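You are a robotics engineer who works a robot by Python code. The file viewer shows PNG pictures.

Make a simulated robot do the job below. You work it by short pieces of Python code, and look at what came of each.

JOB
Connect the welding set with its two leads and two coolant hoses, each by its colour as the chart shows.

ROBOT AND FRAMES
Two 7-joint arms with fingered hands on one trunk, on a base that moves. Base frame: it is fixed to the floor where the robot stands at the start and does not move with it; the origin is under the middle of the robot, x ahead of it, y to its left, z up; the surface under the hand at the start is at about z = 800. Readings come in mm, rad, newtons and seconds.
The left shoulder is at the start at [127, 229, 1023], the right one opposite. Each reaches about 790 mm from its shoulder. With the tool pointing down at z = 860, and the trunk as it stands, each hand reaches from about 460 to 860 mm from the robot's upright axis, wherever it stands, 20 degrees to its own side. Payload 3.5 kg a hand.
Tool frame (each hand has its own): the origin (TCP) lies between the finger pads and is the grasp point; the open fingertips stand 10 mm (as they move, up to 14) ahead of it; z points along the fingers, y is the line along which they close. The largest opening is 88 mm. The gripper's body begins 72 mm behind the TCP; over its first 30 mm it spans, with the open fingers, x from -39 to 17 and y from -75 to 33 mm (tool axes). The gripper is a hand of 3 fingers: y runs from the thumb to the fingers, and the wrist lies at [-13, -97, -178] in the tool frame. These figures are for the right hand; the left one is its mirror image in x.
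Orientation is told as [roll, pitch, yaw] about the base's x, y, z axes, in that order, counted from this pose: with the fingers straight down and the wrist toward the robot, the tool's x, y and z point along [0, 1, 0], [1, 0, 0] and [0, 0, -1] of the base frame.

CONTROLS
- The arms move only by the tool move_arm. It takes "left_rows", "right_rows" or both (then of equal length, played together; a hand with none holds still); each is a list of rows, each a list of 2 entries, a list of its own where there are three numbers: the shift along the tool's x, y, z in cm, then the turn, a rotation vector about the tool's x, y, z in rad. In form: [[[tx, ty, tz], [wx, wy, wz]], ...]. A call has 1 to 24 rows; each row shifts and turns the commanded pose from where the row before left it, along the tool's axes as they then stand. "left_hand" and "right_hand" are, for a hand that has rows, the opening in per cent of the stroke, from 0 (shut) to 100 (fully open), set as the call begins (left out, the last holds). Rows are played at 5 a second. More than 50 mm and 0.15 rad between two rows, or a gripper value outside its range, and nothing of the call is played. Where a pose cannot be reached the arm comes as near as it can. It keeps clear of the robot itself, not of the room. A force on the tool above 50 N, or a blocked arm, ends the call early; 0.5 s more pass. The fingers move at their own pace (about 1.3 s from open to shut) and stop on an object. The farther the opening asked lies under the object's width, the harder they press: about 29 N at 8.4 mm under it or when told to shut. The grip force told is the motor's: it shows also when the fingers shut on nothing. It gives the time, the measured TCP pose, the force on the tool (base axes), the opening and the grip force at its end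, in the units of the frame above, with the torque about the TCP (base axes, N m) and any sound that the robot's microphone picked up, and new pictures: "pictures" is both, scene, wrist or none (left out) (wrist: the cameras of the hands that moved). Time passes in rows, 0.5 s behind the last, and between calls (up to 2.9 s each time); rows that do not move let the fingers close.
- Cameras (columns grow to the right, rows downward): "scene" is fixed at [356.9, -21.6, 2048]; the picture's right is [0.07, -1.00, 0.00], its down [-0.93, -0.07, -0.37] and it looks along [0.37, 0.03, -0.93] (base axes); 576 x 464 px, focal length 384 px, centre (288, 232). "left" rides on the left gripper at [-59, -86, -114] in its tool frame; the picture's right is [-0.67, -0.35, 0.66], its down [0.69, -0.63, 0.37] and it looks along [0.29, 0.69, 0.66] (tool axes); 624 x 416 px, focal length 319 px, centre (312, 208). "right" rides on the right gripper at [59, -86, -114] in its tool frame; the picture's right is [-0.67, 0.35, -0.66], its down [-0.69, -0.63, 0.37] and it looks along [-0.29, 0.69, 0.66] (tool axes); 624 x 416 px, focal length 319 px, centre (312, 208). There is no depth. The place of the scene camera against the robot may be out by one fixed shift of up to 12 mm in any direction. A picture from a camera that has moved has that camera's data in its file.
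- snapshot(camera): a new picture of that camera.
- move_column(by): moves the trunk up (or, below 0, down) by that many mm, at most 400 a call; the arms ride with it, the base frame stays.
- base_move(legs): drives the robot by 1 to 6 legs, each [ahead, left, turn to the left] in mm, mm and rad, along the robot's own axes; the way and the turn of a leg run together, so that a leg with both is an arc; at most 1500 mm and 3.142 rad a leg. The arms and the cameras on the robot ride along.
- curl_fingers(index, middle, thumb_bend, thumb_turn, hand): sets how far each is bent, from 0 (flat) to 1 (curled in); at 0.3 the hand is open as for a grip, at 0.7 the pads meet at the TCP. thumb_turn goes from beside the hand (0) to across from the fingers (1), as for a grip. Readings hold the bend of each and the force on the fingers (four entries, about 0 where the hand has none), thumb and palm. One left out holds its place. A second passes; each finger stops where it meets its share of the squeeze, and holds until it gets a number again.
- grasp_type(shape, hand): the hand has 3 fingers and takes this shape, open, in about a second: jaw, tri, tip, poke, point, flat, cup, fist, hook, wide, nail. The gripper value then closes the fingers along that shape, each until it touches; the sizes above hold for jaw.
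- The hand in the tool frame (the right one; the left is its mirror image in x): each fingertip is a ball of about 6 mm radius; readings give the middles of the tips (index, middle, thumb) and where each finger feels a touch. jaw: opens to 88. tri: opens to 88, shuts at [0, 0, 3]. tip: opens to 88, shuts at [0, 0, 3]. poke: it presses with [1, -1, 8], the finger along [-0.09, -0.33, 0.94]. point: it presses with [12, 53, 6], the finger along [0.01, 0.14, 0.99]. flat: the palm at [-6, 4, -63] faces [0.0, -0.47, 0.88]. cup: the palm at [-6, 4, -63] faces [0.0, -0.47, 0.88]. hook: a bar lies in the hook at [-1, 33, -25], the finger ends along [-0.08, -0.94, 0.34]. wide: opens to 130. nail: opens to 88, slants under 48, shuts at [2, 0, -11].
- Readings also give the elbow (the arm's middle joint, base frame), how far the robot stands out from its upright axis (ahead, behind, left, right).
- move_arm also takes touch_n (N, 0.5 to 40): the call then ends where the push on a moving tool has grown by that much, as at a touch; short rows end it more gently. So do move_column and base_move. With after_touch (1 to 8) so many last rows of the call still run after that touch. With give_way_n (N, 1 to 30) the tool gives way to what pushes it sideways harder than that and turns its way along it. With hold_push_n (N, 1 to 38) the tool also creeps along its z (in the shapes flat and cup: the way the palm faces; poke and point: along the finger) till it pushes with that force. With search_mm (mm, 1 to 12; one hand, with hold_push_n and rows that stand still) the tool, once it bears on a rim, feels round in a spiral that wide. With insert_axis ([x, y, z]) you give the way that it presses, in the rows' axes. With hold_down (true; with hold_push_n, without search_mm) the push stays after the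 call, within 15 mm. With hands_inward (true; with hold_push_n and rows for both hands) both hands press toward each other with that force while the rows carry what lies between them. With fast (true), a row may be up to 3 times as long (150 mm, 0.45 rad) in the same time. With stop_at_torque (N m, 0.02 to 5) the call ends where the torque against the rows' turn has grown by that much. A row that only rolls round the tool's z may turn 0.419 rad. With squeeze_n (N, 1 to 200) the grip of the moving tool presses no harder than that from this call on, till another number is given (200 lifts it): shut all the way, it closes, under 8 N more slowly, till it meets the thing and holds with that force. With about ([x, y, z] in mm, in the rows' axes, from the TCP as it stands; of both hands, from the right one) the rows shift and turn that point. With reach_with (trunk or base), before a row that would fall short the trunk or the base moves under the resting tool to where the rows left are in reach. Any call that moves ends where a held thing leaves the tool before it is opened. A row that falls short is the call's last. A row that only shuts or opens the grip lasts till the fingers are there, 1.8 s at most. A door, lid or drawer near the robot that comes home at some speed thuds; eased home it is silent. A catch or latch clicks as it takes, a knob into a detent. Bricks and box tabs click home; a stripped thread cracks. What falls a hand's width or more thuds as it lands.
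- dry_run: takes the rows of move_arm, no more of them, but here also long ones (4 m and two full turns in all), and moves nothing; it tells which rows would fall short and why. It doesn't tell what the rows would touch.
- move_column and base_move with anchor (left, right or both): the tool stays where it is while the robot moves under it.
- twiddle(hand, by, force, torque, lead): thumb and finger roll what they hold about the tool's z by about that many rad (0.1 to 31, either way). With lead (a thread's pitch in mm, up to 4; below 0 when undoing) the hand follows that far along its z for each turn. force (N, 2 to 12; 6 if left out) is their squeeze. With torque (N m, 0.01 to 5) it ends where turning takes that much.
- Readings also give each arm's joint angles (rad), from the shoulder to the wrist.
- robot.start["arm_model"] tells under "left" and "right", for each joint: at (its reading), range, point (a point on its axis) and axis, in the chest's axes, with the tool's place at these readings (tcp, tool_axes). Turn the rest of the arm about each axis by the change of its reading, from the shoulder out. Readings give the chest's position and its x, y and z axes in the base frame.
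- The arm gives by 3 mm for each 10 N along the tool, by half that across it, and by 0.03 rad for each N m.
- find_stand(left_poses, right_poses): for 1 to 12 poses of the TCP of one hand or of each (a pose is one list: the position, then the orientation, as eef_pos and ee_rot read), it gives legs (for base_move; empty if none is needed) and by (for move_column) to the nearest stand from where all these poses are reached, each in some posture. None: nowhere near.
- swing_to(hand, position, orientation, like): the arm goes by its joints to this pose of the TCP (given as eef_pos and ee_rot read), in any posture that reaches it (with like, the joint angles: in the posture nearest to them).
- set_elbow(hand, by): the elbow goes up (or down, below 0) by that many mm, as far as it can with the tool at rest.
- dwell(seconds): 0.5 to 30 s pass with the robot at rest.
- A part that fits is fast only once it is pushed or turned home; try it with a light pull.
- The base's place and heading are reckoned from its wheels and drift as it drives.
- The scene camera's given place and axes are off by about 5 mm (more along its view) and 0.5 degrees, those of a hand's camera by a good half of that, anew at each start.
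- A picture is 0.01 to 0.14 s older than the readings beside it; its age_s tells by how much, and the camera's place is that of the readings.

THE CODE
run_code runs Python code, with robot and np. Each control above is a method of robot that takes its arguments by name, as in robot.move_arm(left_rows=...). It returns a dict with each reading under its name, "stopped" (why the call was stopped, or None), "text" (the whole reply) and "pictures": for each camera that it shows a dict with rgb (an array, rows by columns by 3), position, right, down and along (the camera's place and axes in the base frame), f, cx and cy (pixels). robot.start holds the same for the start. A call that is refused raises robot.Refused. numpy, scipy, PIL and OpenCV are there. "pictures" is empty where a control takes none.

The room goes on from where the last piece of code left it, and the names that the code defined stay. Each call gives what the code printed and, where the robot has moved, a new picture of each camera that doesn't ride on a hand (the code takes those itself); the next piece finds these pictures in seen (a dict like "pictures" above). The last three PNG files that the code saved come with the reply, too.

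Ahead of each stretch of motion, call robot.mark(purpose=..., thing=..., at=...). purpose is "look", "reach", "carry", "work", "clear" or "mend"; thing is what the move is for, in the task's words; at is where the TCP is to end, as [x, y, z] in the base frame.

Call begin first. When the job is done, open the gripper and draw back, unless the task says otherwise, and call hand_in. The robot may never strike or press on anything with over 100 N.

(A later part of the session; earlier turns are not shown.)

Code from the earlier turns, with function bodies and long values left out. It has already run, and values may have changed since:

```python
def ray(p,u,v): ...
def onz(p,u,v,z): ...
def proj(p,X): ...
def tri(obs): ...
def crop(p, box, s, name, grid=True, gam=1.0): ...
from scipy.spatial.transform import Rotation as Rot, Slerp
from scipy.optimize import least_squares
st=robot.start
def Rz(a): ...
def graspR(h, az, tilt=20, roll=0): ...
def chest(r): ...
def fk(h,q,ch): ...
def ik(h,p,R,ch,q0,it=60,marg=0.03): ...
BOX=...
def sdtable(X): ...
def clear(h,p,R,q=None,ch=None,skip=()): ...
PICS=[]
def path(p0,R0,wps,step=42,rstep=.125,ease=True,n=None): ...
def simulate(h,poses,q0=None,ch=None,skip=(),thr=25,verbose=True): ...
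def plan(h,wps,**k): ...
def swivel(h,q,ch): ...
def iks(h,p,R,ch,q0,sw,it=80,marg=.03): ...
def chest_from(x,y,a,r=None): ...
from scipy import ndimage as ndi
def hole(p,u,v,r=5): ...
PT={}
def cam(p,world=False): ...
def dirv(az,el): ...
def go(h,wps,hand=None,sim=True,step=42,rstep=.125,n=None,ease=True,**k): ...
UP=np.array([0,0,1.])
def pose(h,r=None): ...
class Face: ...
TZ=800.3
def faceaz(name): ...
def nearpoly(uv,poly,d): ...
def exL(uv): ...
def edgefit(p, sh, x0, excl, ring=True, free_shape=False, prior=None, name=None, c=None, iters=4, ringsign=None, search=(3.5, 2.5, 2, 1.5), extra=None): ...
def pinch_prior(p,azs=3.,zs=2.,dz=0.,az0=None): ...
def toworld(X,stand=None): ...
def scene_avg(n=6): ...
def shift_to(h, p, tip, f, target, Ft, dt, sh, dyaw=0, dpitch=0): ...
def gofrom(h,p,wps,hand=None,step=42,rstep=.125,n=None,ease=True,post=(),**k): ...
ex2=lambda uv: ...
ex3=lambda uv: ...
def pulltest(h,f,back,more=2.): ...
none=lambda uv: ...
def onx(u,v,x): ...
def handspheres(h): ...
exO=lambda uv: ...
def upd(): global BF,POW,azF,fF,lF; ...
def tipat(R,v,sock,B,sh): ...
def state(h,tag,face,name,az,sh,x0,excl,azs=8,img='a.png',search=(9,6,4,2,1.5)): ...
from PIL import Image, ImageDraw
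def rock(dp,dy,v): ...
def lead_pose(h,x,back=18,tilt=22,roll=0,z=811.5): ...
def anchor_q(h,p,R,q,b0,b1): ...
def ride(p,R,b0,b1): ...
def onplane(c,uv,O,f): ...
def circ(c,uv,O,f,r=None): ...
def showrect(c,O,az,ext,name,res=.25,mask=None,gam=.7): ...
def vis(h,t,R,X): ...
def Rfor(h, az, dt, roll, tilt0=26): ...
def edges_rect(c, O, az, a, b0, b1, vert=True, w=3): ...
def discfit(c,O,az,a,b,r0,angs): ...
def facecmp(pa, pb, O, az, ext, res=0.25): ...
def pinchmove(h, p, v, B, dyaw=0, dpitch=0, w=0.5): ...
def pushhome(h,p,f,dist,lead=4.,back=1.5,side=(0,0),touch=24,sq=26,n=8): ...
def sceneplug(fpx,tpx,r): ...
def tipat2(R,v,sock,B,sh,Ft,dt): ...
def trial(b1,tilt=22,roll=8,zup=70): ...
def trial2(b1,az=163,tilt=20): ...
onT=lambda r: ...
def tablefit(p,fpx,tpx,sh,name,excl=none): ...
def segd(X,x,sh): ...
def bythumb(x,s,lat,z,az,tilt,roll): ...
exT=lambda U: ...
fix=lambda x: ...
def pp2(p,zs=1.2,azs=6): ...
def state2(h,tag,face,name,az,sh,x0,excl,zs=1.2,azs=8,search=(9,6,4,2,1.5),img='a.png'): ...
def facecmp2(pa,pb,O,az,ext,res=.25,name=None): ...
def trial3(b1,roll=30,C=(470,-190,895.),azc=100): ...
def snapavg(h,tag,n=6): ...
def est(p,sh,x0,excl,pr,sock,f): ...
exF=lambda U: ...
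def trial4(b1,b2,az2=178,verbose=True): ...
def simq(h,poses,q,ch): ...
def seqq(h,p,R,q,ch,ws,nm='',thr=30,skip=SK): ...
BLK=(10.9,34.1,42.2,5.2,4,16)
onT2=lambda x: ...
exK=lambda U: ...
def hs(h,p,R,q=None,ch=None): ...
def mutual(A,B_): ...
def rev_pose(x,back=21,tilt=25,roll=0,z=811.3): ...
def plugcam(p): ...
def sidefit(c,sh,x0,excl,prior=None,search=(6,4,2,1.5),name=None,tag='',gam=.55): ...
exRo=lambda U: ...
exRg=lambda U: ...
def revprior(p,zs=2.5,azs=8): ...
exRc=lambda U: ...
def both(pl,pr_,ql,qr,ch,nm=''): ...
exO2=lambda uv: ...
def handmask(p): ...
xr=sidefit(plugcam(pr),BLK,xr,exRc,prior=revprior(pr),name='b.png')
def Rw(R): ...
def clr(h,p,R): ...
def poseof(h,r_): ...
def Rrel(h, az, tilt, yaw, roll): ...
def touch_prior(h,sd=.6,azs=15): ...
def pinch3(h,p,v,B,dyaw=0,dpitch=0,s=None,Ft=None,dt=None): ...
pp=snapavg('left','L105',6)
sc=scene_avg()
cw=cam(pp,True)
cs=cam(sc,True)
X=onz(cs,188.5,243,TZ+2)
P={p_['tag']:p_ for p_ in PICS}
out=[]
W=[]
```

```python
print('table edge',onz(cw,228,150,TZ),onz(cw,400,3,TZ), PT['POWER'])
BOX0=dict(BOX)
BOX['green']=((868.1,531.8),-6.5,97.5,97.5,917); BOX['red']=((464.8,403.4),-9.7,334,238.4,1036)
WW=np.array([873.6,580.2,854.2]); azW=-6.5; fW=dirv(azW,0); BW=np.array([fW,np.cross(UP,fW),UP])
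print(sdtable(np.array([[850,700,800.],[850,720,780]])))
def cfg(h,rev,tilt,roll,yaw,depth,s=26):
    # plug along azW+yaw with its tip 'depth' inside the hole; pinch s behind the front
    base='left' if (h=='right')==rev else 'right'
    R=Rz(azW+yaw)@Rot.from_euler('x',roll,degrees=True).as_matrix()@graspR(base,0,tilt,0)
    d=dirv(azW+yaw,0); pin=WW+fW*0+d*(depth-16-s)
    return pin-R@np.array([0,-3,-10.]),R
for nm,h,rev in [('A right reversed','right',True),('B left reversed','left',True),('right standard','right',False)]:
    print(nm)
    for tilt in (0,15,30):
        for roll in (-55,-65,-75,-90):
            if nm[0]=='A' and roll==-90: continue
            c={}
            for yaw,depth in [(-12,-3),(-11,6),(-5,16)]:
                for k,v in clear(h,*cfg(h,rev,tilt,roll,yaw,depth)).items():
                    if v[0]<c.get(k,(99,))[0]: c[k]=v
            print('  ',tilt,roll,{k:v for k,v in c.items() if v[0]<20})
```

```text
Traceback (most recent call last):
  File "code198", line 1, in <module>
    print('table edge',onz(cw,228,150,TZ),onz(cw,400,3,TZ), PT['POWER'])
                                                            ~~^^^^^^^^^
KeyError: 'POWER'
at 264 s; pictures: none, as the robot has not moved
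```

```python
print('table edge',onz(cw,228,150,TZ),onz(cw,400,3,TZ), [k for k in PT if not k[-1].isdigit()])
BOX0=dict(BOX)
BOX['green']=((868.1,531.8),-6.5,97.5,97.5,917); BOX['red']=((464.8,403.4),-9.7,334,238.4,1036)
WW=np.array([873.6,580.2,854.2]); azW=-6.5; fW=dirv(azW,0); BW=np.array([fW,np.cross(UP,fW),UP])
print(sdtable(np.array([[850,700,800.],[850,720,780]])))
def cfg(h,rev,tilt,roll,yaw,depth,s=26):
    # plug along azW+yaw with its tip 'depth' inside the hole; pinch s behind the front
    base='left' if (h=='right')==rev else 'right'
    R=Rz(azW+yaw)@Rot.from_euler('x',roll,degrees=True).as_matrix()@graspR(base,0,tilt,0)
    d=dirv(azW+yaw,0); pin=WW+fW*0+d*(depth-16-s)
    return pin-R@np.array([0,-3,-10.]),R
for nm,h,rev in [('A right reversed','right',True),('B left reversed','left',True),('right standard','right',False)]:
    print(nm)
    for tilt in (0,15,30):
        for roll in (-55,-65,-75,-90):
            if nm[0]=='A' and roll==-90: continue
            c={}
            for yaw,depth in [(-12,-3),(-11,6),(-5,16)]:
                for k,v in clear(h,*cfg(h,rev,tilt,roll,yaw,depth)).items():
                    if v[0]<c.get(k,(99,))[0]: c[k]=v
            print('  ',tilt,roll,{k:v for k,v in c.items() if v[0]<20})
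```

```text
table edge [829.08 685.44 800.3 ] [484.93 729.94 800.3 ] ['IN', 'OUT', 'POW', 'RET', 'SUP', 'r1tail', 'r1tip', 'r2tail', 'r2tip', 'redBR', 'o1tail', 'PLUS', 'MINUS']
[ 0.   18.14]
A right reversed
   0 -55 {'fing': (-9, 'red'), 'thumb': (4, 'green'), 'palm': (6, 'green')}
   0 -65 {'fing': (-4, 'red'), 'thumb': (5, 'green'), 'palm': (8, 'green'), 'flange': (17, 'table'), 'cam': (7, 'table')}
   0 -75 {'fing': (1, 'red'), 'thumb': (4, 'green'), 'palm': (10, 'green'), 'flange': (-5, 'table'), 'cam': (-16, 'table'), 'wrist': (18, 'table')}
   15 -55 {'fing': (-8, 'red'), 'thumb': (14, 'red')}
   15 -65 {'fing': (-3, 'red'), 'thumb': (12, 'red'), 'flange': (13, 'table')}
   15 -75 {'fing': (2, 'red'), 'thumb': (9, 'red'), 'palm': (10, 'table'), 'flange': (-8, 'table'), 'cam': (3, 'table'), 'wrist': (14, 'table')}
   30 -55 {'fing': (-8, 'red'), 'thumb': (14, 'red')}
   30 -65 {'fing': (-4, 'red'), 'thumb': (12, 'red'), 'flange': (5, 'table'), 'wrist': (12, 'table')}
   30 -75 {'fing': (1, 'red'), 'thumb': (10, 'red'), 'palm': (6, 'table'), 'flange': (-15, 'table'), 'cam': (12, 'table'), 'wrist': (-1, 'table')}
B left reversed
   0 -55 {'fing': (10, 'green'), 'thumb': (-11, 'red'), 'palm': (7, 'green')}
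   0 -65 {'fing': (11, 'green'), 'thumb': (-5, 'red'), 'palm': (11, 'green')}
   0 -75 {'fing': (10, 'red'), 'thumb': (0, 'red'), 'palm': (13, 'green')}
   0 -90 {'fing': (6, 'red'), 'thumb': (4, 'green'), 'palm': (13, 'green')}
   15 -55 {'fing': (14, 'red'), 'thumb': (-10, 'red')}
   15 -65 {'fing': (12, 'red'), 'thumb': (-5, 'red')}
   15 -75 {'fing': (10, 'red'), 'thumb': (0, 'red')}
   15 -90 {'fing': (7, 'red'), 'thumb': (6, 'red')}
   30 -55 {'fing': (15, 'red'), 'thumb': (-10, 'red'), 'palm': (19, 'red'), 'flange': (16, 'red'), 'wrist': (15, 'red')}
   30 -65 {'fing': (13, 'red'), 'thumb': (-6, 'red')}
   30 -75 {'fing': (11, 'red'), 'thumb': (0, 'red')}
   30 -90 {'fing': (7, 'red'), 'thumb': (6, 'red')}
right standard
   0 -55 {'fing': (3, 'green'), 'thumb': (-10, 'red'), 'palm': (-11, 'green')}
   0 -65 {'fing': (3, 'green'), 'thumb': (-7, 'red'), 'palm': (-4, 'green'), 'flange': (18, 'green')}
   0 -75 {'fing': (3, 'green'), 'thumb': (-1, 'red'), 'palm': (3, 'green')}
   0 -90 {'fing': (1, 'green'), 'thumb': (4, 'green'), 'palm': (5, 'green')}
   15 -55 {'fing': (11, 'green'), 'thumb': (-11, 'red'), 'palm': (8, 'green'), 'cam': (15, 'red')}
   15 -65 {'fing': (10, 'red'), 'thumb': (-7, 'red'), 'palm': (12, 'green')}
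   15 -75 {'fing': (8, 'red'), 'thumb': (-1, 'red'), 'palm': (16, 'green')}
   15 -90 {'fing': (4, 'red'), 'thumb': (4, 'red'), 'palm': (18, 'green')}
   30 -55 {'fing': (11, 'red'), 'thumb': (-12, 'red'), 'cam': (-6, 'red')}
   30 -65 {'fing': (9, 'red'), 'thumb': (-8, 'red'), 'cam': (13, 'red')}
   30 -75 {'fing': (7, 'red'), 'thumb': (-2, 'red')}
   30 -90 {'fing': (3, 'red'), 'thumb': (4, 'red')}
at 264 s; pictures: none, as the robot has not moved
```

```python
am=robot.start['arm_model']['right']
print(am['range'])
b0=np.array(st['robot x, y, heading'])*[1,1,180/np.pi]
q0=np.array(st['right_joint angles']); pR,RR=pose('right')
def chz(b,dz):
    c=chest_from(*b); return (c[0]+[0,0,dz],)+tuple(c[1:])
print(chest_from(*b0))
pe,Re=cfg('right',True,12,-67,-12,0); pf,Rf=cfg('right',True,15,-67,-4,16); print(pe,pf)
for dz in (0,-80):
  for b in [(680,1320,-82),(600,1250,-70),(520,1230,-60),(450,1200,-50),(700,1250,-80),(800,1300,-90),(620,1330,-70)]:
    b=np.array(b,float); p0,R0=ride(pR,RR,b0,b); ch=chz(b,dz); p0=p0+[0,0,dz]
    ws=[(pe+[-15,70,60],Re),(pe,Re),(pf,Rf)]
    print(dz,b,p0.round(),end=' '); seqq('right',p0,R0,q0,ch,ws,skip=('fing','thumb','palm','cam','flange'))
```

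```text
[[-1.15192, 2.96706], [-0.40143, 2.56563], [-2.56563, 2.56563], [0.03491, 2.51327], [-2.86234, 2.86234], [-2.86234, 2.86234], [-3.00197, 3.00197]]
(array([   8.8,  299.4, 1002.4]), array([[ 0.94, -0.05,  0.34],
       [ 0.04,  1.  ,  0.02],
       [-0.34, -0.  ,  0.94]]))
[832.51 583.22 853.14] [848.75 574.57 853.19]
0 [ 680. 1320.  -82.] [ 723.  837. 1068.]  sim n 17 err 55.8 dq 0.25 q [ 2.17 -0.1  -2.54  0.8  -2.83  1.44 -1.05] elbow [ 670.  927. 1016.] {'wrist': (24, 'table')}
0 [ 600. 1250.  -70.] [ 743.  787. 1068.]  sim n 17 err 45.6 dq 0.16 q [ 2.32 -0.03 -2.54  1.19 -2.83  1.8  -1.07] elbow [ 667.  864. 1065.] {'wrist': (24, 'table')}
0 [ 520. 1230.  -60.] [ 741.  799. 1068.]  sim n 18 err 36.7 dq 0.15 q [ 2.25  0.02 -2.54  1.11 -2.83  1.88 -1.18] elbow [ 644.  842. 1052.] {'wrist': (24, 'table')}
0 [ 450. 1200.  -50.] [ 742.  814. 1068.]  sim n 18 err 33.0 dq 0.14 q [ 2.2   0.08 -2.54  1.08 -2.83  1.98 -1.27] elbow [ 631.  818. 1045.] {'wrist': (24, 'table')}
0 [ 700. 1250.  -80.] [ 760.  769. 1068.]  sim n 17 err 63.7 dq 0.18 q [ 2.44 -0.07 -2.54  1.38 -2.83  1.76 -0.92] elbow [ 712.  880. 1093.] {'wrist': (24, 'table')}
0 [ 800. 1300.  -90.] [ 776.  816. 1068.]  sim n 17 err 96.7 dq 0.23 q [ 2.38 -0.04 -2.54  1.2  -2.83  1.5  -0.89] elbow [ 738.  923. 1081.] {'wrist': (24, 'table')}
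0 [ 620. 1330.  -70.] [ 763.  867. 1068.]  sim n 18 err 59.5 dq 0.23 q [ 2.11  0.05 -2.54  0.8  -2.83  1.51 -1.12] elbow [ 662.  909. 1013.] {'wrist': (24, 'table')}
-80 [ 680. 1320.  -82.] [723. 837. 988.]  sim n 17 err 28.6 dq 0.18 q [ 2.38 -0.01 -2.54  1.03 -2.83  1.45 -1.  ] elbow [ 663.  932. 1006.] {'wrist': (24, 'table')}
-80 [ 600. 1250.  -70.] [743. 787. 988.]  sim n 17 err 16.9 dq 0.14 q [ 2.49  0.05 -2.54  1.34 -2.83  1.77 -1.05] elbow [ 654.  873. 1042.] {'wrist': (24, 'table')}
-80 [ 520. 1230.  -60.] [741. 799. 988.]  sim n 18 err 10.3 dq 0.13 q [ 2.42  0.1  -2.54  1.27 -2.83  1.86 -1.17] elbow [ 632.  848. 1030.] {'wrist': (24, 'table')}
-80 [ 450. 1200.  -50.] [742. 814. 988.]  sim n 18 err 10.2 dq 0.12 q [ 2.38  0.16 -2.54  1.24 -2.83  1.97 -1.28] elbow [ 619.  822. 1025.] {'wrist': (24, 'table')}
-80 [ 700. 1250.  -80.] [760. 769. 988.]  sim n 17 err 34.5 dq 0.16 q [ 2.61  0.02 -2.54  1.5  -2.83  1.7  -0.89] elbow [ 699.  894. 1066.] {'wrist': (24, 'table')}
-80 [ 800. 1300.  -90.] [776. 816. 988.]  sim n 17 err 69.9 dq 0.2 q [ 2.55  0.04 -2.54  1.34 -2.83  1.45 -0.85] elbow [ 729.  938. 1057.] {'wrist': (24, 'table')}
-80 [ 620. 1330.  -70.] [763. 867. 988.]  sim n 17 err 37.2 dq 0.18 q [ 2.33  0.15 -2.54  1.05 -2.83  1.53 -1.09] elbow [ 651.  912. 1008.] {'wrist': (24, 'table')}
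at 264 s; pictures: none, as the robot has not moved
```

```python
rng=np.array(am['range']); res=[]
pe,Re=cfg('right',True,15,-66,-12,2)
import time; t0=time.time()
for hd in (-60,-45,-30,-15,0,15):
    best=[]
    for x in range(100,800,75):
        for y in range(900,1500,75):
            b=np.array([x,y,hd],float)
            cs_=np.array([[sx*245,sy*190,0] for sx in(-1,0,1) for sy in(-1,0,1)])@Rz(hd).T+[x,y,800]
            if sdtable(np.array([[x,y,800.]]))[0]<290: continue
            ch=chz(b,-85); sh=ch[0]+ch[1]@[50,-229,40]; wr=pe+Re@[-13,-97,-178]
            if not 330<np.linalg.norm(wr-sh)<600: continue
            q,e=ik('right',pe,Re,ch,np.array([2.3,.5,-2.0,1.3,-2.6,1.9,-1.3]),it=40,marg=.15)
            if e<1.5: best.append((round(min((q-rng[:,0]).min(),(rng[:,1]-q).min()),2),x,y,q.round(2),fk('right',q,ch)[2][3].round(),{k:v for k,v in clear('right',pe,Re,q,ch).items() if k in('fore','upper') and v[0]<60}))
    best.sort(key=lambda a:-a[0]); print(hd,len(best))
    for a in best[:5]: print('   ',*a)
print(time.time()-t0)
```

```text
-60 3
    0.2 550 1050 [ 2.75 -0.11 -2.31  1.66 -2.66  2.4  -1.3 ] [ 683.  776. 1073.] {'fore': (40, 'table')}
    0.16 475 1050 [ 2.63 -0.24 -2.35  1.25 -2.68  2.33 -1.51] [ 629.  783. 1026.] {'fore': (40, 'table')}
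    0.16 625 1050 [ 2.81 -0.02 -2.31  1.99 -2.66  2.45 -1.1 ] [ 740.  768. 1101.] {'fore': (40, 'table')}
-45 1
    0.15 550 1050 [ 2.69  0.13 -2.42  1.96 -2.71  2.58 -1.23] [ 732.  749. 1097.] {'fore': (40, 'table')}
-30 0
-15 0
0 0
15 0
8.14288878440857
at 264 s; pictures: none, as the robot has not moved
```

```python
def search(h,pe,Re,hds,dz=-85,step=100,seeds=None,top=3,xs=(100,1500),ys=(950,1450)):
    rg=np.array(robot.start['arm_model'][h]['range']); sg=1 if h=='left' else -1
    seeds=seeds or [(2,-1.2,0),(-2,1.2,0),(0,-1.2,2),(0,1.2,-2),(2,1.2,-1.5),(-2,-1.2,1.5)]
    for hd in hds:
        best={}
        for x in range(xs[0],xs[1],step):
            for y in range(ys[0],ys[1],step):
                b=np.array([x,y,hd],float)
                if sdtable(np.array([[x,y,800.]]))[0]<320: continue
                ch=chz(b,dz); sh=ch[0]+ch[1]@[50,229*sg,40]; wr=pe+Re@[13*sg,-97,-178]; v=Rz(-hd)@(wr-b*[1,1,0])
                if not 400<np.linalg.norm(wr-sh)<540 or v[0]<300 or not -100<v[1]*sg<500: continue
                for s_ in seeds:
                    q,e=iks(h,pe,Re,ch,np.r_[2.3,1.1,-2,1.6,s_],40,25)
                    if e<2:
                        k=(int(np.sign(q[5])),int(np.round(q[4]/2.2)),int(np.round(q[6]/3)))
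                        m=round(min((q-rg[:,0]).min(),(rg[:,1]-q).min(),2.4-abs(q[5])),2)
                        if m>best.get(k,(-1,))[0]: best[k]=(m,x,y,q.round(2),fk(h,q,ch)[2][3].round())
        print(hd)
        for k,a in best.items(): print('   ',k,*a)
t0=time.time()
print('A'); search('right',*cfg('right',True,15,-66,-12,2),(-150,-120,-90,-60,-30),step=125)
print(time.time()-t0)
```

```text
A
-150
    (1, 1, 0) 0.46 1225 1075 [ 2.3   0.31 -2.1   1.55  2.25  1.26 -0.6 ] [ 794.  999. 1018.]
    (-1, 0, 1) 0.03 1225 1075 [ 2.13  0.39 -1.87  1.56 -0.32 -1.11  2.97] [ 762. 1020.  979.]
    (-1, 0, -1) 0.33 1475 950 [ 2.11  0.74 -2.24  1.25 -1.01 -1.09 -2.41] [962. 992. 990.]
-120
    (-1, 0, 1) 0.03 975 1200 [ 2.27  0.26 -1.97  1.63  0.49 -1.74  2.97] [ 651.  913. 1007.]
    (1, 1, 0) 0.4 1100 1200 [ 2.3   0.51 -2.17  1.72  2.46  1.6  -0.97] [ 708.  944. 1031.]
    (-1, 0, -1) 0.16 1475 1075 [ 2.12  1.27 -2.4   1.45 -0.89 -1.13 -2.56] [ 929.  995. 1008.]
    (-1, -1, -1) 0.03 1475 950 [ 2.26  1.67 -2.54  1.77 -1.15 -1.13 -2.59] [ 923.  991. 1014.]
-90
    (-1, 0, 1) 0.03 850 1325 [ 2.2   0.49 -2.09  1.48  0.68 -1.81  2.97] [ 639.  899. 1002.]
    (1, 1, 0) 0.29 975 1325 [ 2.25  0.79 -2.27  1.71  2.57  1.75 -1.12] [ 677.  915. 1030.]
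-60
    (1, 1, -1) 0.03 600 1325 [ 2.18  0.55 -2.18  1.35  2.83  2.1  -1.52] [613. 838. 999.]
    (1, 1, 0) 0.14 725 1325 [ 2.26  0.89 -2.32  1.81  2.61  2.26 -1.47] [ 641.  816. 1037.]
-30
    (1, 1, -1) 0.1 475 1325 [ 2.16  1.05 -2.34  1.51  2.76  2.29 -1.59] [ 619.  807. 1014.]
14.695381164550781
at 264 s; pictures: none, as the robot has not moved
```

```python
t0=time.time()
print('B left reversed'); search('left',*cfg('left',True,15,-85,-12,2),(-150,-120,-90,-60,-30),step=125)
print('right standard'); search('right',*cfg('right',False,20,-85,-12,2),(-120,-90,-60,-30,0),step=125)
print(time.time()-t0)
```

```text
B left reversed
-150
    (-1, 1, 0) 0.45 1350 1075 [ 2.37  0.49 -2.12  1.14  2.13 -1.8  -0.59] [1098.  694. 1050.]
    (1, -1, 0) 0.45 1350 1075 [ 2.37  0.49 -2.12  1.14 -2.14  1.8   1.43] [1098.  694. 1050.]
    (1, -1, 1) 0.21 1225 1200 [ 2.52  0.96 -2.36  1.67 -2.19  1.55  1.61] [1081.  728. 1099.]
-120
    (-1, 1, 0) 0.48 1100 1200 [ 2.49  0.55 -2.08  1.55  1.83 -1.48 -0.75] [1088.  757. 1089.]
    (1, -1, 0) 0.42 1100 1325 [ 2.34  0.54 -2.15  1.1  -2.03  1.25  1.25] [1084.  858. 1045.]
    (1, -1, 1) 0.48 1100 1200 [ 2.49  0.55 -2.07  1.55 -2.17  1.48  1.54] [1088.  757. 1089.]
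-90
    (-1, 1, -1) 0.15 600 1325 [ 2.53  1.03 -2.42  1.64  1.38 -0.56 -1.64] [ 956.  973. 1097.]
    (1, 0, 0) 0.26 350 1200 [ 0.13  2.3  -0.23  1.77 -0.97  0.24 -0.05] [ 820. 1011. 1087.]
    (1, -1, 0) 0.49 850 1325 [ 2.42  0.45 -2.08  1.26 -1.99  0.95  1.21] [1039.  923. 1062.]
    (-1, 1, 0) 0.49 850 1325 [ 2.42  0.45 -2.08  1.26  1.65 -0.95 -1.43] [1039.  923. 1062.]
    (1, -1, 1) 0.39 850 1200 [ 2.57  0.57 -2.02  1.82 -2.25  1.18  1.58] [1064.  826. 1112.]
-60
    (1, 0, 0) 0.28 350 1200 [ 2.39  0.86 -2.29  1.33 -0.83  0.32 -0.17] [ 816. 1019. 1068.]
    (-1, 1, -1) 0.46 600 1200 [ 2.51  0.53 -2.05  1.59  1.42 -0.61 -1.6 ] [ 970.  967. 1093.]
    (1, -1, 0) 0.46 600 1200 [ 2.51  0.53 -2.05  1.59 -2.04  0.61  1.22] [ 970.  967. 1093.]
-30
    (1, 0, 0) 0.5 350 1075 [ 2.4   0.39 -2.06  1.16 -0.57  0.41 -0.51] [ 784. 1022. 1052.]
    (-1, -1, 1) 0.03 350 1075 [ 2.51  0.3  -2.31  1.16 -2.83 -0.39  2.35] [ 755. 1007. 1072.]
right standard
-120
    (-1, 1, -1) 0.46 1100 1200 [ 2.5   0.59 -2.09  1.61  1.4  -0.54 -1.6 ] [ 716.  975. 1095.]
    (1, -1, 0) 0.46 1100 1200 [ 2.5   0.59 -2.09  1.61 -2.02  0.54  1.26] [ 716.  975. 1095.]
    (1, 0, 0) 0.27 1350 1200 [ 2.35  0.88 -2.3   1.25 -0.59  0.37 -0.4 ] [ 879. 1020. 1060.]
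-90
    (-1, 1, 0) 0.46 850 1325 [ 2.43  0.54 -2.11  1.36  1.59 -0.9  -1.35] [ 639.  925. 1072.]
    (1, -1, 0) 0.46 850 1325 [ 2.43  0.54 -2.11  1.36 -2.02  0.9   1.32] [ 639.  925. 1072.]
    (-1, 1, -1) 0.1 1100 1325 [ 2.54  1.09 -2.47  1.63  1.39 -0.48 -1.67] [ 732.  981. 1097.]
-60
    (-1, 1, 0) 0.45 600 1200 [ 2.52  0.64 -2.1   1.68  1.78 -1.45 -0.64] [ 590.  752. 1101.]
    (1, -1, 1) 0.45 600 1200 [ 2.52  0.64 -2.1   1.68 -2.2   1.45  1.66] [ 590.  752. 1101.]
    (1, -1, 0) 0.39 600 1325 [ 2.38  0.64 -2.17  1.26 -2.07  1.21  1.39] [ 591.  852. 1062.]
-30
    (-1, 1, 0) 0.43 350 1075 [ 2.42  0.59 -2.13  1.34  2.1  -1.78 -0.44] [ 585.  680. 1070.]
    (1, -1, 1) 0.43 350 1075 [ 2.42  0.59 -2.13  1.34 -2.15  1.78  1.59] [ 585.  680. 1070.]
    (1, -1, 0) 0.35 350 1200 [ 2.33  0.71 -2.22  1.15 -2.11  1.56  1.44] [ 568.  762. 1050.]
0
    (-1, 1, 0) 0.12 225 1075 [ 2.41  1.1  -2.44  1.35  2.04 -1.72 -0.51] [ 581.  698. 1071.]
    (1, -1, 1) 0.12 225 1075 [ 2.41  1.1  -2.44  1.35 -2.15  1.72  1.58] [ 581.  698. 1071.]
    (1, -1, 0) 0.09 225 1200 [ 2.31  1.22 -2.48  1.09 -2.09  1.49  1.39] [ 568.  786. 1045.]
30.970903158187866
at 264 s; pictures: none, as the robot has not moved
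```

```python
print(PT['POW'],PT['redBR'],PT['PLUS'])
def edgepts(c,a,b,n=30,w=2.5,ch=None):
    # sub-pixel edge points along a picture line from a to b
    im=c['rgb'].astype(float); a=np.array(a,float); b=np.array(b,float); d=(b-a)/np.linalg.norm(b-a); nn=np.array([-d[1],d[0]]); s=np.arange(-w,w+.01,.1); out=[]
    for t in np.linspace(0,1,n):
        o=a+(b-a)*t; pr_=np.array([np.mean([ndi.map_coordinates(im[...,k],[o[1]+nn[1]*s+d[1]*j-OFF,o[0]+nn[0]*s+d[0]*j-OFF],order=3) for j in(-.7,0,.7)],0) for k in range(3)])
        g=np.gradient(pr_,axis=1); g=np.linalg.norm(g,axis=0) if ch is None else np.abs(np.array(ch)@g); i=g.argmax(); m=g>g[i]*.5; lab=ndi.label(m)[0]; m=lab==lab[i]
        out.append(o+nn*(s[m]*g[m]).sum()/g[m].sum())
    return np.array(out)
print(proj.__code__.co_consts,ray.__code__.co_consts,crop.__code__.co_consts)
print(cs['cx'],cs['cy'],cw['cx'],cw['cy'],cs['f'],cw['f'])
```

```text
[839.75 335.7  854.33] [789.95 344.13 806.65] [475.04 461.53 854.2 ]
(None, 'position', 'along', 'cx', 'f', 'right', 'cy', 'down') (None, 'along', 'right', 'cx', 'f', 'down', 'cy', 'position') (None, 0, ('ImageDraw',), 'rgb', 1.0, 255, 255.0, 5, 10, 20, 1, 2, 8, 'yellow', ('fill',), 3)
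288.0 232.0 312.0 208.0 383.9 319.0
at 264 s; pictures: none, as the robot has not moved
```

```python
OFF=.5
E={'s_redL':(cs,(88.5,205),(45,293)),'s_gL':(cs,(110.3,175),(103.3,192)),'s_gB':(cs,(116,171.5),(136,175.3)),'s_redB':(cs,(104,195.6),(128,201.2)),'s_gBRv':(cs,(141.5,178.5),(149.5,190)),
   'l_redLb':(cw,(212,87.5),(284,6)),'l_redBv':(cw,(110,101.3),(186,100.4)),'l_gBt':(cw,(106.5,122),(120.5,160)),'l_gBLv':(cw,(128,164.8),(150,161.5)),'l_gRt':(cw,(105.3,112),(108.2,104)),'l_gFb':(cw,(197.5,121),(201.3,131)),'l_gLb':(cw,(200,141),(191.5,149.5))}
EP={k:edgepts(v[0],v[1],v[2],n=max(6,int(np.hypot(*np.subtract(v[1],v[2]))/3)),w=2) for k,v in E.items()}
hW=hole(pp,165.5,113.5,r=3); print(hW)
def camd(c,x):
    Q=Rot.from_rotvec(np.array(x[3:6])/1000).as_matrix(); return dict(c,position=c['position']+x[:3],right=Q@c['right'],down=Q@c['down'],along=Q@c['along'])
def linedist(c,uv,A,d):
    r_=np.array([c['along']+c['right']*(u-c['cx'])/c['f']+c['down']*(v-c['cy'])/c['f'] for u,v in uv]); n=np.cross(r_,d); n/=np.linalg.norm(n,axis=1)[:,None]; return n@(A-c['position'])
names=['rx','ry','raz','rz','rr','tr','gx','gy','gaz','gW','gD','gz','gr','hz']
x00=np.r_[834,582,-9.8,1036,4.5,.8,873.6,580,-6.5,97.5,97.5,918,5,854.2,np.zeros(12)]
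def resid(x,verbose=False):
    rx,ry,raz,rz,rr,tr,gx,gy,gaz,gW,gD,gz,gr,hz=x[:14]; L=camd(cw,x[14:20]); S=camd(cs,x[20:26])
    f=dirv(raz,0); l=np.cross(UP,f); C=np.array([rx,ry,0]); g=dirv(gaz,0); m=np.cross(UP,g); G=np.array([gx,gy,0]); o={}
    def sil(k,c,A,d,r): 
        s=linedist(c,EP[k],A,d); s0=SG.setdefault(k,np.sign(s.mean())); o[k]=s*s0-r
    sil('s_redL',S,C-l*rr+UP*(rz-rr),f,rr); sil('l_redLb',L,C-l*rr+UP*(TZ+rr),f,rr)
    sil('s_redB',S,C+f*tr+UP*(rz+tr),l,0); sil('l_redBv',L,C+f*tr+l*tr,UP,0)
    sil('s_gL',S,G+m*(gW/2-gr)+UP*(gz-gr),g,gr); sil('s_gB',S,G+g*(gD-gr)+UP*(gz-gr),m,gr); sil('s_gBRv',S,G+g*(gD-gr)-m*(gW/2-gr),UP,gr)
    sil('l_gBt',L,G+g*(gD-gr)+UP*(gz-gr),m,gr); sil('l_gBLv',L,G+g*(gD-gr)+m*(gW/2-gr),UP,gr); sil('l_gRt',L,G-m*(gW/2-gr)+UP*(gz-gr),g,gr)
    sil('l_gFb',L,G+g*gr+UP*(TZ+gr),m,gr); sil('l_gLb',L,G+m*(gW/2-gr)+UP*(TZ+gr),g,gr)
    o['hole']=(proj(L,G+UP*hz)-hW)*1.8
    if verbose: print({k:(round(v.mean(),1),round(v.std(),1)) for k,v in o.items()})
    return np.r_[np.concatenate([v/(.7 if k[0]=='s' else .45)/np.sqrt(max(1,len(v)/4)) for k,v in o.items()]),(raz+9.7)/.4,(rz-1036)/1.5,(rr-4.5)/1.5,(tr-.8)/.5,(gr-5)/1.5,(hz-854.2)/1.5,x[14:20]/[8,8,1,3,3,10],x[20:26]/[.5,.5,.5,.5,.5,.5]]
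SG={}
sol=least_squares(resid,x00); x=sol.x; resid(x,True); cov=np.linalg.inv(sol.jac.T@sol.jac)
print({n:(round(a,1),round(b,1)) for n,a,b in zip(names,x,np.sqrt(np.diag(cov)))},x[14:20])
def gapf(x):
    g=dirv(x[8],0); d=np.array([x[0]-x[6],x[1]-x[7],0]); return np.array([d@g,d@np.cross(UP,g)])
J=np.array([(gapf(x+e*1e-4)-gapf(x))/1e-4 for e in np.eye(len(x))]).T
print('corner rel socket (in,left)',gapf(x),np.sqrt(np.diag(J@cov@J.T)))
```

```text
(165.6096629213483, 113.52606741573034)
{'s_redL': (np.float64(0.0), np.float64(0.4)), 'l_redLb': (np.float64(-0.1), np.float64(0.2)), 's_redB': (np.float64(0.1), np.float64(0.6)), 'l_redBv': (np.float64(0.0), np.float64(0.8)), 's_gL': (np.float64(-0.2), np.float64(0.2)), 's_gB': (np.float64(0.3), np.float64(0.4)), 's_gBRv': (np.float64(-0.2), np.float64(0.2)), 'l_gBt': (np.float64(-0.1), np.float64(0.1)), 'l_gBLv': (np.float64(0.0), np.float64(0.1)), 'l_gRt': (np.float64(0.1), np.float64(0.4)), 'l_gFb': (np.float64(-0.0), np.float64(0.1)), 'l_gLb': (np.float64(0.1), np.float64(0.1)), 'hole': (np.float64(0.1), np.float64(0.0))}
{'rx': (np.float64(831.5), np.float64(1.3)), 'ry': (np.float64(582.9), np.float64(1.3)), 'raz': (np.float64(-9.9), np.float64(0.2)), 'rz': (np.float64(1036.0), np.float64(1.2)), 'rr': (np.float64(5.5), np.float64(1.3)), 'tr': (np.float64(1.0), np.float64(0.5)), 'gx': (np.float64(873.3), np.float64(1.7)), 'gy': (np.float64(579.1), np.float64(1.3)), 'gaz': (np.float64(-7.6), np.float64(0.5)), 'gW': (np.float64(98.8), np.float64(0.9)), 'gD': (np.float64(98.6), np.float64(1.7)), 'gz': (np.float64(919.3), np.float64(1.0)), 'gr': (np.float64(4.6), np.float64(1.3)), 'hz': (np.float64(854.6), np.float64(0.6))} [ 2.17 -1.49 -0.28  1.55 -0.73 -2.82]
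corner rel socket (in,left) [-41.86  -1.76] [1.82 1.12]
at 264 s; pictures: none, as the robot has not moved
```

```python
WW=np.array([873.3,579.1,854.4]); azW=-7.4; fW=dirv(azW,0); BW=np.array([fW,np.cross(UP,fW),UP])
BOX['green']=((866.9,530.1),-7.4,98.6,98.8,919.3); BOX['red']=((464.8,403.4),-9.85,330.6,239.6,1036)
def HO(b,rel_,pitch,lean,tR=-10,tL=22,gapL=0,sR=27,sL=13,yaw=0,spin=0):
    # hand-over poses; rel_ = right pinch in the robot's frame
    Q=Rz(b[2]+yaw)@Rot.from_euler('xy',[lean,pitch],degrees=True).as_matrix(); d=Q@UP; uL=Q@np.array([0,1.,0]); uR=-uL
    pin=Rz(b[2])@np.array(rel_,float)+[b[0],b[1],0]
    RRr=np.array([d,np.cross(uR,d),uR]).T@graspR('left',0,tR,0)
    uL=Rot.from_rotvec(d*np.radians(spin)).apply(uL)
    RLl=np.array([d,np.cross(uL,d),uL]).T@graspR('right',0,tL,0)
    pv=np.array([0,-3,-10.])
    return (pin+d*(sR-sL)-RLl@pv-RLl[:,2]*gapL,RLl),(pin-RRr@pv,RRr)
ql0=np.array(st['left_joint angles']); qr0=np.array(st['right_joint angles']); ch0=chest(st)
pL,RL=pose('left'); pR,RR=pose('right')
for pitch,lean in [(0,0),(0,12),(30,0),(30,12),(50,10)]:
    (a,A),(b_,B_)=HO(b0,(540,0,1230),pitch,lean,gapL=70)
    print('pitch',pitch,'lean',lean)
    ql=seqq('left',pL,RL,ql0,ch0,[(a,A)],'  L'); qr=seqq('right',pR,RR,qr0,ch0,[(b_,B_)],'  R')
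```

```text
pitch 0 lean 0
  L sim n 24 err 40.7 dq 0.49 q [ 1.36  0.2   0.24  2.08  1.25 -1.43  2.19] elbow [324. 539. 860.] {}
  R sim n 10 err 0.0 dq 0.12 q [ 1.95  1.12 -0.74  1.86 -2.01  0.93 -1.37] elbow [ 326.  -85. 1092.] {}
pitch 0 lean 12
  L sim n 22 err 11.7 dq 0.39 q [ 1.45  0.81 -0.1   1.99  1.42 -1.11  2.31] elbow [313. 688. 947.] {}
  R sim n 12 err 0.0 dq 0.11 q [ 1.82  1.1  -0.67  1.95 -2.21  0.77 -1.05] elbow [ 331.  -90. 1062.] {}
pitch 30 lean 0
  L sim n 26 err 35.1 dq 1.07 q [ 1.66 -0.07  0.5   2.09  1.48 -2.45  2.97] elbow [335. 442. 928.] {}
  R sim n 10 err 0.0 dq 0.07 q [ 2.06  1.05 -0.75  1.66 -1.74  1.28 -1.36] elbow [ 331.  -62. 1114.] {}
pitch 30 lean 12
  L sim n 24 err 31.9 dq 0.46 q [ 1.65  1.01 -0.28  1.9   1.77 -1.32  2.82] elbow [ 299.  717. 1021.] {}
  R sim n 11 err 0.0 dq 0.09 q [ 1.95  1.08 -0.69  1.81 -1.9   1.11 -1.02] elbow [ 332.  -75. 1092.] {}
pitch 50 lean 10
  L sim n 26 err 58.3 dq 0.51 q [ 1.93  1.25 -0.67  1.82  2.1  -1.18  2.97] elbow [ 259.  743. 1095.] {}
  R sim n 11 err 0.0 dq 0.08 q [ 2.04  1.03 -0.72  1.64 -1.71  1.35 -1.05] elbow [ 334.  -58. 1111.] {}
at 264 s; pictures: none, as the robot has not moved
```

```python
def cfgL(tilt,roll,yaw,depth,s=13,lat=0):
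    p_,R_=cfg('left',True,tilt,roll,yaw,depth,s); return p_+BW[1]*lat,R_
for tilt in (15,22,30):
    for roll in (-45,-60,-75,-90):
        c={}
        for yaw,depth in [(-16,-3),(-13,8),(-2,17)]:
            for k,v in clear('left',*cfgL(tilt,roll,yaw,depth)).items():
                if v[0]<c.get(k,(99,))[0]: c[k]=v
        print(tilt,roll,{k:v for k,v in c.items() if v[0]<25})
for b in [(300,1100,-30),(380,1120,-40),(300,1130,-40),(450,1180,-50),(350,1150,-20)]:
    b=np.array(b,float); ch=chz(b,0)
    (a,A),(b_,B_)=HO(b,(540,0,1180),20,5)
    ql,e=ik('left',a,A,ch,np.array([2.0,1.05,-.75,1.7,-1.8,1.2,-1.36])); print(b,'HO at',a.round(),'chord',np.linalg.norm(a-[455,589,854]).round(),ql,round(e))
    for roll in (-60,-80):
        pe,Re=cfgL(22,roll,-14,-30,lat=12); pf,Rf=cfgL(22,roll,-2,16)
        seqq('left',a,A,ql,ch,[(pe,Re),(pf,Rf)],'    roll %d'%roll,skip=('fing','thumb','palm'))
```

```text
15 -45 {'fing': (2, 'green'), 'thumb': (-4, 'red'), 'palm': (9, 'red'), 'flange': (3, 'red'), 'wrist': (-4, 'red')}
15 -60 {'fing': (3, 'green'), 'thumb': (0, 'red'), 'palm': (15, 'green')}
15 -75 {'fing': (3, 'green'), 'thumb': (4, 'green'), 'palm': (16, 'green')}
15 -90 {'fing': (3, 'green'), 'thumb': (3, 'green'), 'palm': (16, 'green')}
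22 -45 {'fing': (3, 'green'), 'thumb': (-6, 'red'), 'palm': (5, 'red'), 'flange': (-1, 'red'), 'wrist': (-10, 'red')}
22 -60 {'fing': (3, 'green'), 'thumb': (-1, 'red'), 'palm': (21, 'green')}
22 -75 {'fing': (3, 'green'), 'thumb': (4, 'green'), 'palm': (22, 'green')}
22 -90 {'fing': (3, 'green'), 'thumb': (4, 'green'), 'palm': (21, 'table')}
30 -45 {'fing': (3, 'green'), 'thumb': (-7, 'red'), 'palm': (0, 'red'), 'flange': (-7, 'red'), 'cam': (24, 'red'), 'wrist': (-19, 'red')}
30 -60 {'fing': (3, 'green'), 'thumb': (-1, 'red'), 'palm': (21, 'red'), 'flange': (20, 'red'), 'wrist': (23, 'red')}
30 -75 {'fing': (3, 'green'), 'thumb': (4, 'red')}
30 -90 {'fing': (4, 'green'), 'thumb': (4, 'green'), 'palm': (21, 'table')}
[ 300. 1100.  -30.] HO at [ 770.  816. 1195.] chord 517.0 [ 1.73  1.07 -0.69  2.06 -2.48  0.84 -0.46] 0
    roll -60 sim n 15 err 451.2 dq 0.63 q [ 1.93 -0.37 -2.01  0.06 -1.21  1.57 -1.06] elbow [596. 948. 940.] {'flange': (28, 'red'), 'fore': (7, 'red')}
    roll -80 sim n 14 err 0.0 dq 0.24 q [ 1.85  0.06 -0.99  0.52 -2.22  0.98 -0.3 ] elbow [713. 995. 973.] {}
[ 380. 1120.  -40.] HO at [ 793.  759. 1195.] chord 509.0 [ 1.73  1.07 -0.69  2.06 -2.48  0.84 -0.46] 0
    roll -60 sim n 15 err 0.0 dq 0.2 q [ 1.9   0.21 -1.15  0.81 -2.44  1.51 -0.16] elbow [803. 963. 996.] {'flange': (28, 'red')}
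    roll -80 sim n 15 err 0.0 dq 0.14 q [ 1.67  0.34 -1.    1.17 -2.64  1.24  0.14] elbow [ 845. 1007.  940.] {}
[ 300. 1130.  -40.] HO at [ 713.  769. 1195.] chord 464.0 [ 1.73  1.07 -0.69  2.06 -2.48  0.84 -0.46] 0
    roll -60 sim n 15 err 15.9 dq 0.51 q [ 1.98  0.17 -1.38  0.42 -2.01  1.29 -0.4 ] elbow [ 708.  963. 1011.] {'flange': (28, 'red')}
    roll -80 sim n 15 err 0.0 dq 0.19 q [ 1.73  0.32 -0.97  0.81 -2.39  1.07 -0.13] elbow [ 759. 1006.  957.] {}
[ 450. 1180.  -50.] HO at [ 794.  753. 1195.] chord 508.0 [ 1.73  1.07 -0.69  2.06 -2.48  0.84 -0.46] 0
    roll -60 sim n 16 err 0.0 dq 0.19 q [ 1.87  0.25 -1.12  0.85 -2.57  1.6  -0.04] elbow [852. 958. 991.] {'flange': (28, 'red')}
    roll -80 sim n 15 err 0.0 dq 0.14 q [ 1.63  0.36 -0.96  1.22 -2.82  1.37  0.26] elbow [895. 995. 932.] {}
[ 350. 1150.  -20.] HO at [ 862.  952. 1195.] chord 643.0 [ 1.73  1.07 -0.69  2.06 -2.48  0.84 -0.46] 0
    roll -60 sim n 16 err 271.3 dq 0.85 q [ 2.32 -0.02 -1.71  0.79 -1.32  1.12 -0.19] elbow [ 723. 1080. 1079.] {'flange': (28, 'red')}
    roll -80 sim n 16 err 222.3 dq 0.76 q [ 2.01  0.01 -1.55  0.84 -1.26  0.59 -0.32] elbow [ 757. 1098. 1000.] {}
at 264 s; pictures: none, as the robot has not moved
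```

```python
print(swivel('left',ql0,ch0),swivel('right',qr0,ch0))
rg=np.array(robot.start['arm_model']['left']['range']); out=[]
pe,Re=cfgL(24,-76,-13,4)
for hd in (-15,-25,-35,-45,-55):
    for x in range(250,651,50):
        for y in range(1000,1251,50):
            b=np.array([x,y,hd],float)
            cn=np.array([[sx*245,sy*190,0] for sx in(-1,0,1) for sy in(-1,0,1)])@Rz(hd).T+[x,y,800]
            dtab=sdtable(cn).min()
            if dtab<50: continue
            ch=chz(b,0); sh=ch[0]+ch[1]@[50,229,40]; wr=pe+Re@[13,-97,-178]
            if not 380<np.linalg.norm(wr-sh)<520: continue
            ms=[];qs=[]
            for sw in (25,45):
                q,e=iks('left',pe,Re,ch,np.array([2,.5,-1.2,1.3,-2.2,1.,-.3]),sw,40); qs.append(q)
                ms.append(min((q-rg[:,0]).min(),(rg[:,1]-q).min(),q[5]-.15) if e<2 else -1)
            out.append((round(min(ms),2),hd,x,y,round(dtab),qs[0].round(2),qs[1].round(2)))
out.sort(key=lambda a:-a[0])
for a in out[:14]: print(*a)
```

```text
87.53175685694292 70.79007208155471
0.38 -45 600 1150 120 [ 2.56  0.06 -2.16  1.34 -1.69  0.53  1.12] [ 2.38  0.16 -1.91  1.35 -1.99  0.8   1.01]
0.37 -45 650 1150 125 [ 2.6  -0.03 -2.1   1.3  -1.69  0.61  1.15] [ 2.41  0.05 -1.87  1.31 -2.01  0.87  1.04]
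0.37 -55 650 1150 118 [ 2.6   0.17 -2.17  1.55 -1.93  0.65  1.43] [ 2.39  0.28 -1.93  1.56 -2.16  0.94  1.24]
0.37 -55 650 1200 167 [ 2.52  0.08 -2.19  1.27 -1.66  0.62  1.11] [ 2.35  0.17 -1.93  1.27 -1.99  0.88  1.02]
0.34 -45 600 1100 70 [ 2.63  0.16 -2.14  1.62 -2.    0.56  1.46] [ 2.42  0.27 -1.91  1.63 -2.19  0.85  1.22]
0.33 -35 600 1100 87 [ 2.63 -0.03 -2.07  1.39 -1.73  0.51  1.15] [ 2.43  0.05 -1.85  1.39 -2.01  0.78  1.02]
0.33 -45 550 1100 66 [ 2.6   0.25 -2.21  1.63 -2.02  0.48  1.43] [ 2.39  0.37 -1.96  1.64 -2.16  0.77  1.17]
0.33 -55 600 1100 63 [ 2.64  0.34 -2.23  1.84 -2.22  0.63  1.68] [ 2.41  0.48 -1.98  1.85 -2.32  0.93  1.38]
0.33 -55 600 1150 113 [ 2.57  0.27 -2.23  1.6  -1.97  0.57  1.43] [ 2.37  0.39 -1.97  1.6  -2.17  0.86  1.21]
0.32 -55 600 1200 163 [ 2.5   0.17 -2.24  1.31 -1.66  0.55  1.09] [ 2.32  0.28 -1.97  1.32 -1.98  0.81  0.99]
0.31 -45 550 1150 115 [ 2.53  0.14 -2.21  1.35 -1.65  0.46  1.04] [ 2.35  0.25 -1.95  1.36 -1.95  0.72  0.94]
0.3 -45 650 1100 75 [ 2.67  0.06 -2.07  1.58 -1.96  0.63  1.46] [ 2.45  0.16 -1.86  1.59 -2.18  0.93  1.25]
0.3 -55 650 1100 68 [ 2.66  0.24 -2.15  1.8  -2.14  0.71  1.67] [ 2.43  0.36 -1.92  1.8  -2.3   1.01  1.4 ]
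0.29 -35 650 1100 91 [ 2.68 -0.12 -2.    1.36 -1.74  0.58  1.19] [ 2.47 -0.04 -1.8   1.36 -2.03  0.85  1.07]
at 264 s; pictures: none, as the robot has not moved
```

```python
bS=np.array([470,1120,-40.])
REL=(530,-70,1200)
(aP,AP),(bP,BP_)=HO(b0,REL,20,5,gapL=110)
(aG,AG),_=HO(b0,REL,20,5,gapL=0)
poses,rows=plan('right',[(bP,BP_)]); qr1=simulate('right',poses,thr=80)
print(robot.dry_run(right_rows=rows)['text'][:600])
ql1,e=iks('left',aP,AP,ch0,np.array([2.0,1.05,-.75,1.7,-1.8,1.2,-1.36]),65,60); print(aP,ql1,e,fk('left',ql1,ch0)[2][3].round())
for t_ in np.linspace(0,1,11):
    q=ql0+(ql1-ql0)*t_; o=fk('left',q,ch0); print(round(t_,1),o[0].round(),min(clear('left',o[0],o[1],q,ch0).values()),mutual(hs('left',o[0],o[1],q,ch0),hs('right',bP,BP_,qr1,ch0)))
qg=simulate('left',path(aP,AP,[(aG,AG)]),ql1,ch0)
print(mutual(hs('left',aG,AG,qg,ch0),hs('right',bP,BP_,qr1,ch0)))
a,A=ride(aG,AG,b0,bS); print(a,np.linalg.norm(a-[455,589,884]))
pe,Re=cfgL(22,-76,-14,-30,lat=12); pf,Rf=cfgL(22,-76,-2,16)
seqq('left',a,A,qg,chz(bS,0),[(pe+[-10,50,80],Re),(pe,Re),(pf,Rf)],'final',skip=('fing','thumb','palm'))
```

```text
sim n 10 err 0.0 dq 0.12 q [ 1.8   1.33 -0.65  1.92 -1.66  0.97 -1.34] elbow [ 285. -141. 1078.] {}
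every row is in reach
right fingertips at the last pose, as now bent (base frame): [[481.0, 251.0, 1197.0], [468.0, 210.0, 1196.0], [454.0, 248.0, 1206.0]]
[ 460.51  344.1  1184.61] [ 2.39  1.44 -1.58  2.2  -2.83  0.4   0.48] 1.172483277683332 [ 204.  758. 1154.]
0.0 [ 488.  920. 1008.] (214, 'red') (348, 'upper', 'upper')
0.1 [ 514.  955. 1040.] (229, 'red') (348, 'upper', 'upper')
0.2 [ 550.  961. 1108.] (194, 'red') (348, 'upper', 'upper')
0.3 [ 586.  919. 1194.] (163, 'red') (348, 'upper', 'upper')
0.4 [ 608.  828. 1272.] (139, 'red') (348, 'upper', 'upper')
0.5 [ 607.  704. 1316.] (124, 'red') (348, 'upper', 'upper')
0.6 [ 582.  576. 1316.] (120, 'red') (309, 'palm', 'fing')
0.7 [ 546.  472. 1279.] (108, 'red') (217, 'fing', 'fing')
0.8 [ 513.  405. 1229.] (89, 'red') (154, 'fing', 'fing')
0.9 [ 487.  368. 1192.] (95, 'red') (117, 'fing', 'fing')
1.0 [ 460.  344. 1185.] (98, 'red') (95, 'thumb', 'thumb')
sim n 4 err 0.0 dq 0.13 q [ 2.47  1.08 -1.54  1.98 -2.81  0.59  0.44] elbow [ 263.  672. 1187.] {}
(0, 'fing', 'fing')
[ 830.66  711.92 1214.83] 515.4350734286627
final sim n 18 err 0.0 dq 0.17 q [ 2.18  0.32 -1.77  1.28 -2.09  0.9   0.76] elbow [ 896.  973. 1074.] {}
at 264 s; pictures: scene
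```

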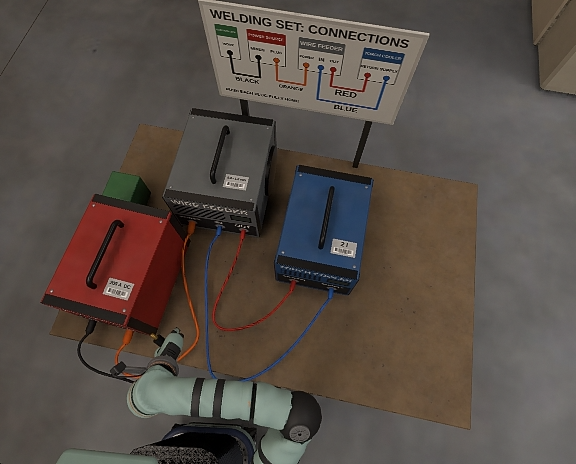

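```python
def mg(q): return round(min((q-rg[:,0]).min(),(rg[:,1]-q).min()),2)
for pitch,lean,yaw in [(20,5,0),(35,15,0),(45,15,0),(45,15,-15),(45,15,15),(45,25,0),(60,15,0),(60,25,0)]:
    (aG,AG),(bP,BP_)=HO(b0,REL,pitch,lean,yaw=yaw)
    qr1=simulate('right',path(pR,RR,[(bP,BP_)]),verbose=False)
    s_=''
    for sw in (60,90):
        q,e=iks('left',aG,AG,ch0,np.array([2.0,1.05,-.75,1.7,-1.8,1.2,-1.36]),sw,60); s_+=f' | L{sw} {q.round(2)} {mg(q)}'
    print(pitch,lean,yaw,'R',qr1.round(2),s_)
```

```text
20 5 0 R [ 1.8   1.33 -0.65  1.92 -1.66  0.97 -1.34]  | L60 [ 2.51  1.08 -1.6   1.98 -2.83  0.57  0.5 ] 0.03 | L90 [ 2.06  0.98 -1.02  1.97 -2.64  0.83 -0.14] 0.22
35 15 0 R [ 1.78  1.32 -0.62  1.95 -1.68  1.01 -1.02]  | L60 [ 2.68  1.07 -1.73  1.82 -1.66  0.38 -0.33] 0.28 | L90 [ 2.17  0.99 -1.03  1.81 -2.02  0.9  -0.55] 0.7
45 15 0 R [ 1.83  1.3  -0.64  1.88 -1.61  1.14 -1.  ]  | L60 [ 2.7   1.05 -1.73  1.75 -1.28  0.47 -0.59] 0.27 | L90 [ 2.2   0.97 -1.04  1.75 -1.85  0.96 -0.58] 0.76
45 15 -15 R [ 1.92  1.32 -0.7   2.02 -1.96  1.23 -0.6 ]  | L60 [ 2.66  1.02 -1.8   1.6  -0.43  0.55 -1.58] 0.3 | L90 [ 2.21  0.97 -1.1   1.6  -1.32  0.86 -1.12] 0.76
45 15 15 R [ 1.81  1.23 -0.63  1.7  -1.33  1.23 -1.45]  | L60 [ 2.69  1.02 -1.63  1.84 -1.93  0.77  0.  ] 0.28 | L90 [ 2.21  0.91 -0.97  1.83 -2.29  1.29 -0.3 ] 0.57
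45 25 0 R [ 1.77  1.32 -0.6   2.01 -1.79  1.02 -0.67]  | L60 [ 2.7   1.01 -1.75  1.62 -0.92  0.63 -1.12] 0.26 | L90 [ 2.25  0.95 -1.07  1.62 -1.62  1.05 -0.94] 0.72
60 15 0 R [ 1.9   1.26 -0.68  1.77 -1.52  1.33 -0.97]  | L60 [ 2.7   1.02 -1.74  1.64 -0.93  0.65 -0.8 ] 0.26 | L90 [ 2.25  0.95 -1.06  1.63 -1.62  1.07 -0.62] 0.72
60 25 0 R [ 1.86  1.29 -0.64  1.9  -1.66  1.22 -0.67]  | L60 [ 2.69  0.97 -1.76  1.5  -0.73  0.84 -1.21] 0.27 | L90 [ 2.28  0.91 -1.1   1.49 -1.43  1.17 -0.97] 0.69
at 264 s; pictures: none, as the robot has not moved
```

```python
(aP,AP),(bP,BP_)=HO(b0,REL,40,15,gapL=110)
poses,rows=plan('right',[(bP,BP_)])
d_=robot.dry_run(right_rows=rows)['text']; print(d_[:200])
if d_.startswith('every'):
    robot.mark(purpose='carry',thing='black lead plug to WORK',at=[float(x) for x in bP])
    r=go('right',[(bP,BP_)])
    pr=snapavg('right','R18',6)
    xr=sidefit(plugcam(pr),BLK,xr,exRc,prior=revprior(pr),name='a.png',search=(10,6,4,2,1.5))
    Image.fromarray(pr['rgb'].clip(0,255).astype(np.uint8)).resize((1248,832),Image.LANCZOS).save('b.png')
```

```text
every row is in reach
right fingertips at the last pose, as now bent (base frame): [[479.0, 250.0, 1192.0], [463.0, 211.0, 1191.0], [457.0, 248.0, 1210.0]]
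sim n 12 err 0.0 dq 0.09 q [ 1.81  1.31 -0.63  1.92 -1.64  1.07 -1.01] elbow [ 289. -137. 1078.] {}
t 267.1 stopped None | pos [469.5, 261.6, 1199.6] rot [1.657, 0.703, 0.046] F [-0.2, 0.5, -0.4] T [0.0, -0.03, 0.0] gap 12.1 grip 19.7
  tips [[2.5, 10.3, -9.7], [-7.1, -2.3, -49.3], [-0.3, -16.8, -11.0]] ff [24.1, 0.0, 0.1, 0.0, 23.6, 0.0] q [1.822, 1.306, -0.625, 1.92, -1.658, 1.094, -0.998] elbow [287.5, -134.4, 1080.1] chest [9.2, 298.8, 1000.9]
  extra {'right_touch': [[2.3, 8.3, -10.6], None, [-0.3, -13.9, -11.1]], "right joints allow a turn about the tool's z of": [6.283, -4.887]}
  at [ 469.65  261.88 1198.96] err [-0.17  1.88  0.22] [-0.12  0.25 -0.02]
 x [17.96  8.46 32.51  7.87 44.88] sd [0.18 0.91 0.99 1.53 0.85] cost 10.3 n 25 tip [29.19 10.01 43.8 ]
at 267 s; pictures: scene, a.png, b.png
```

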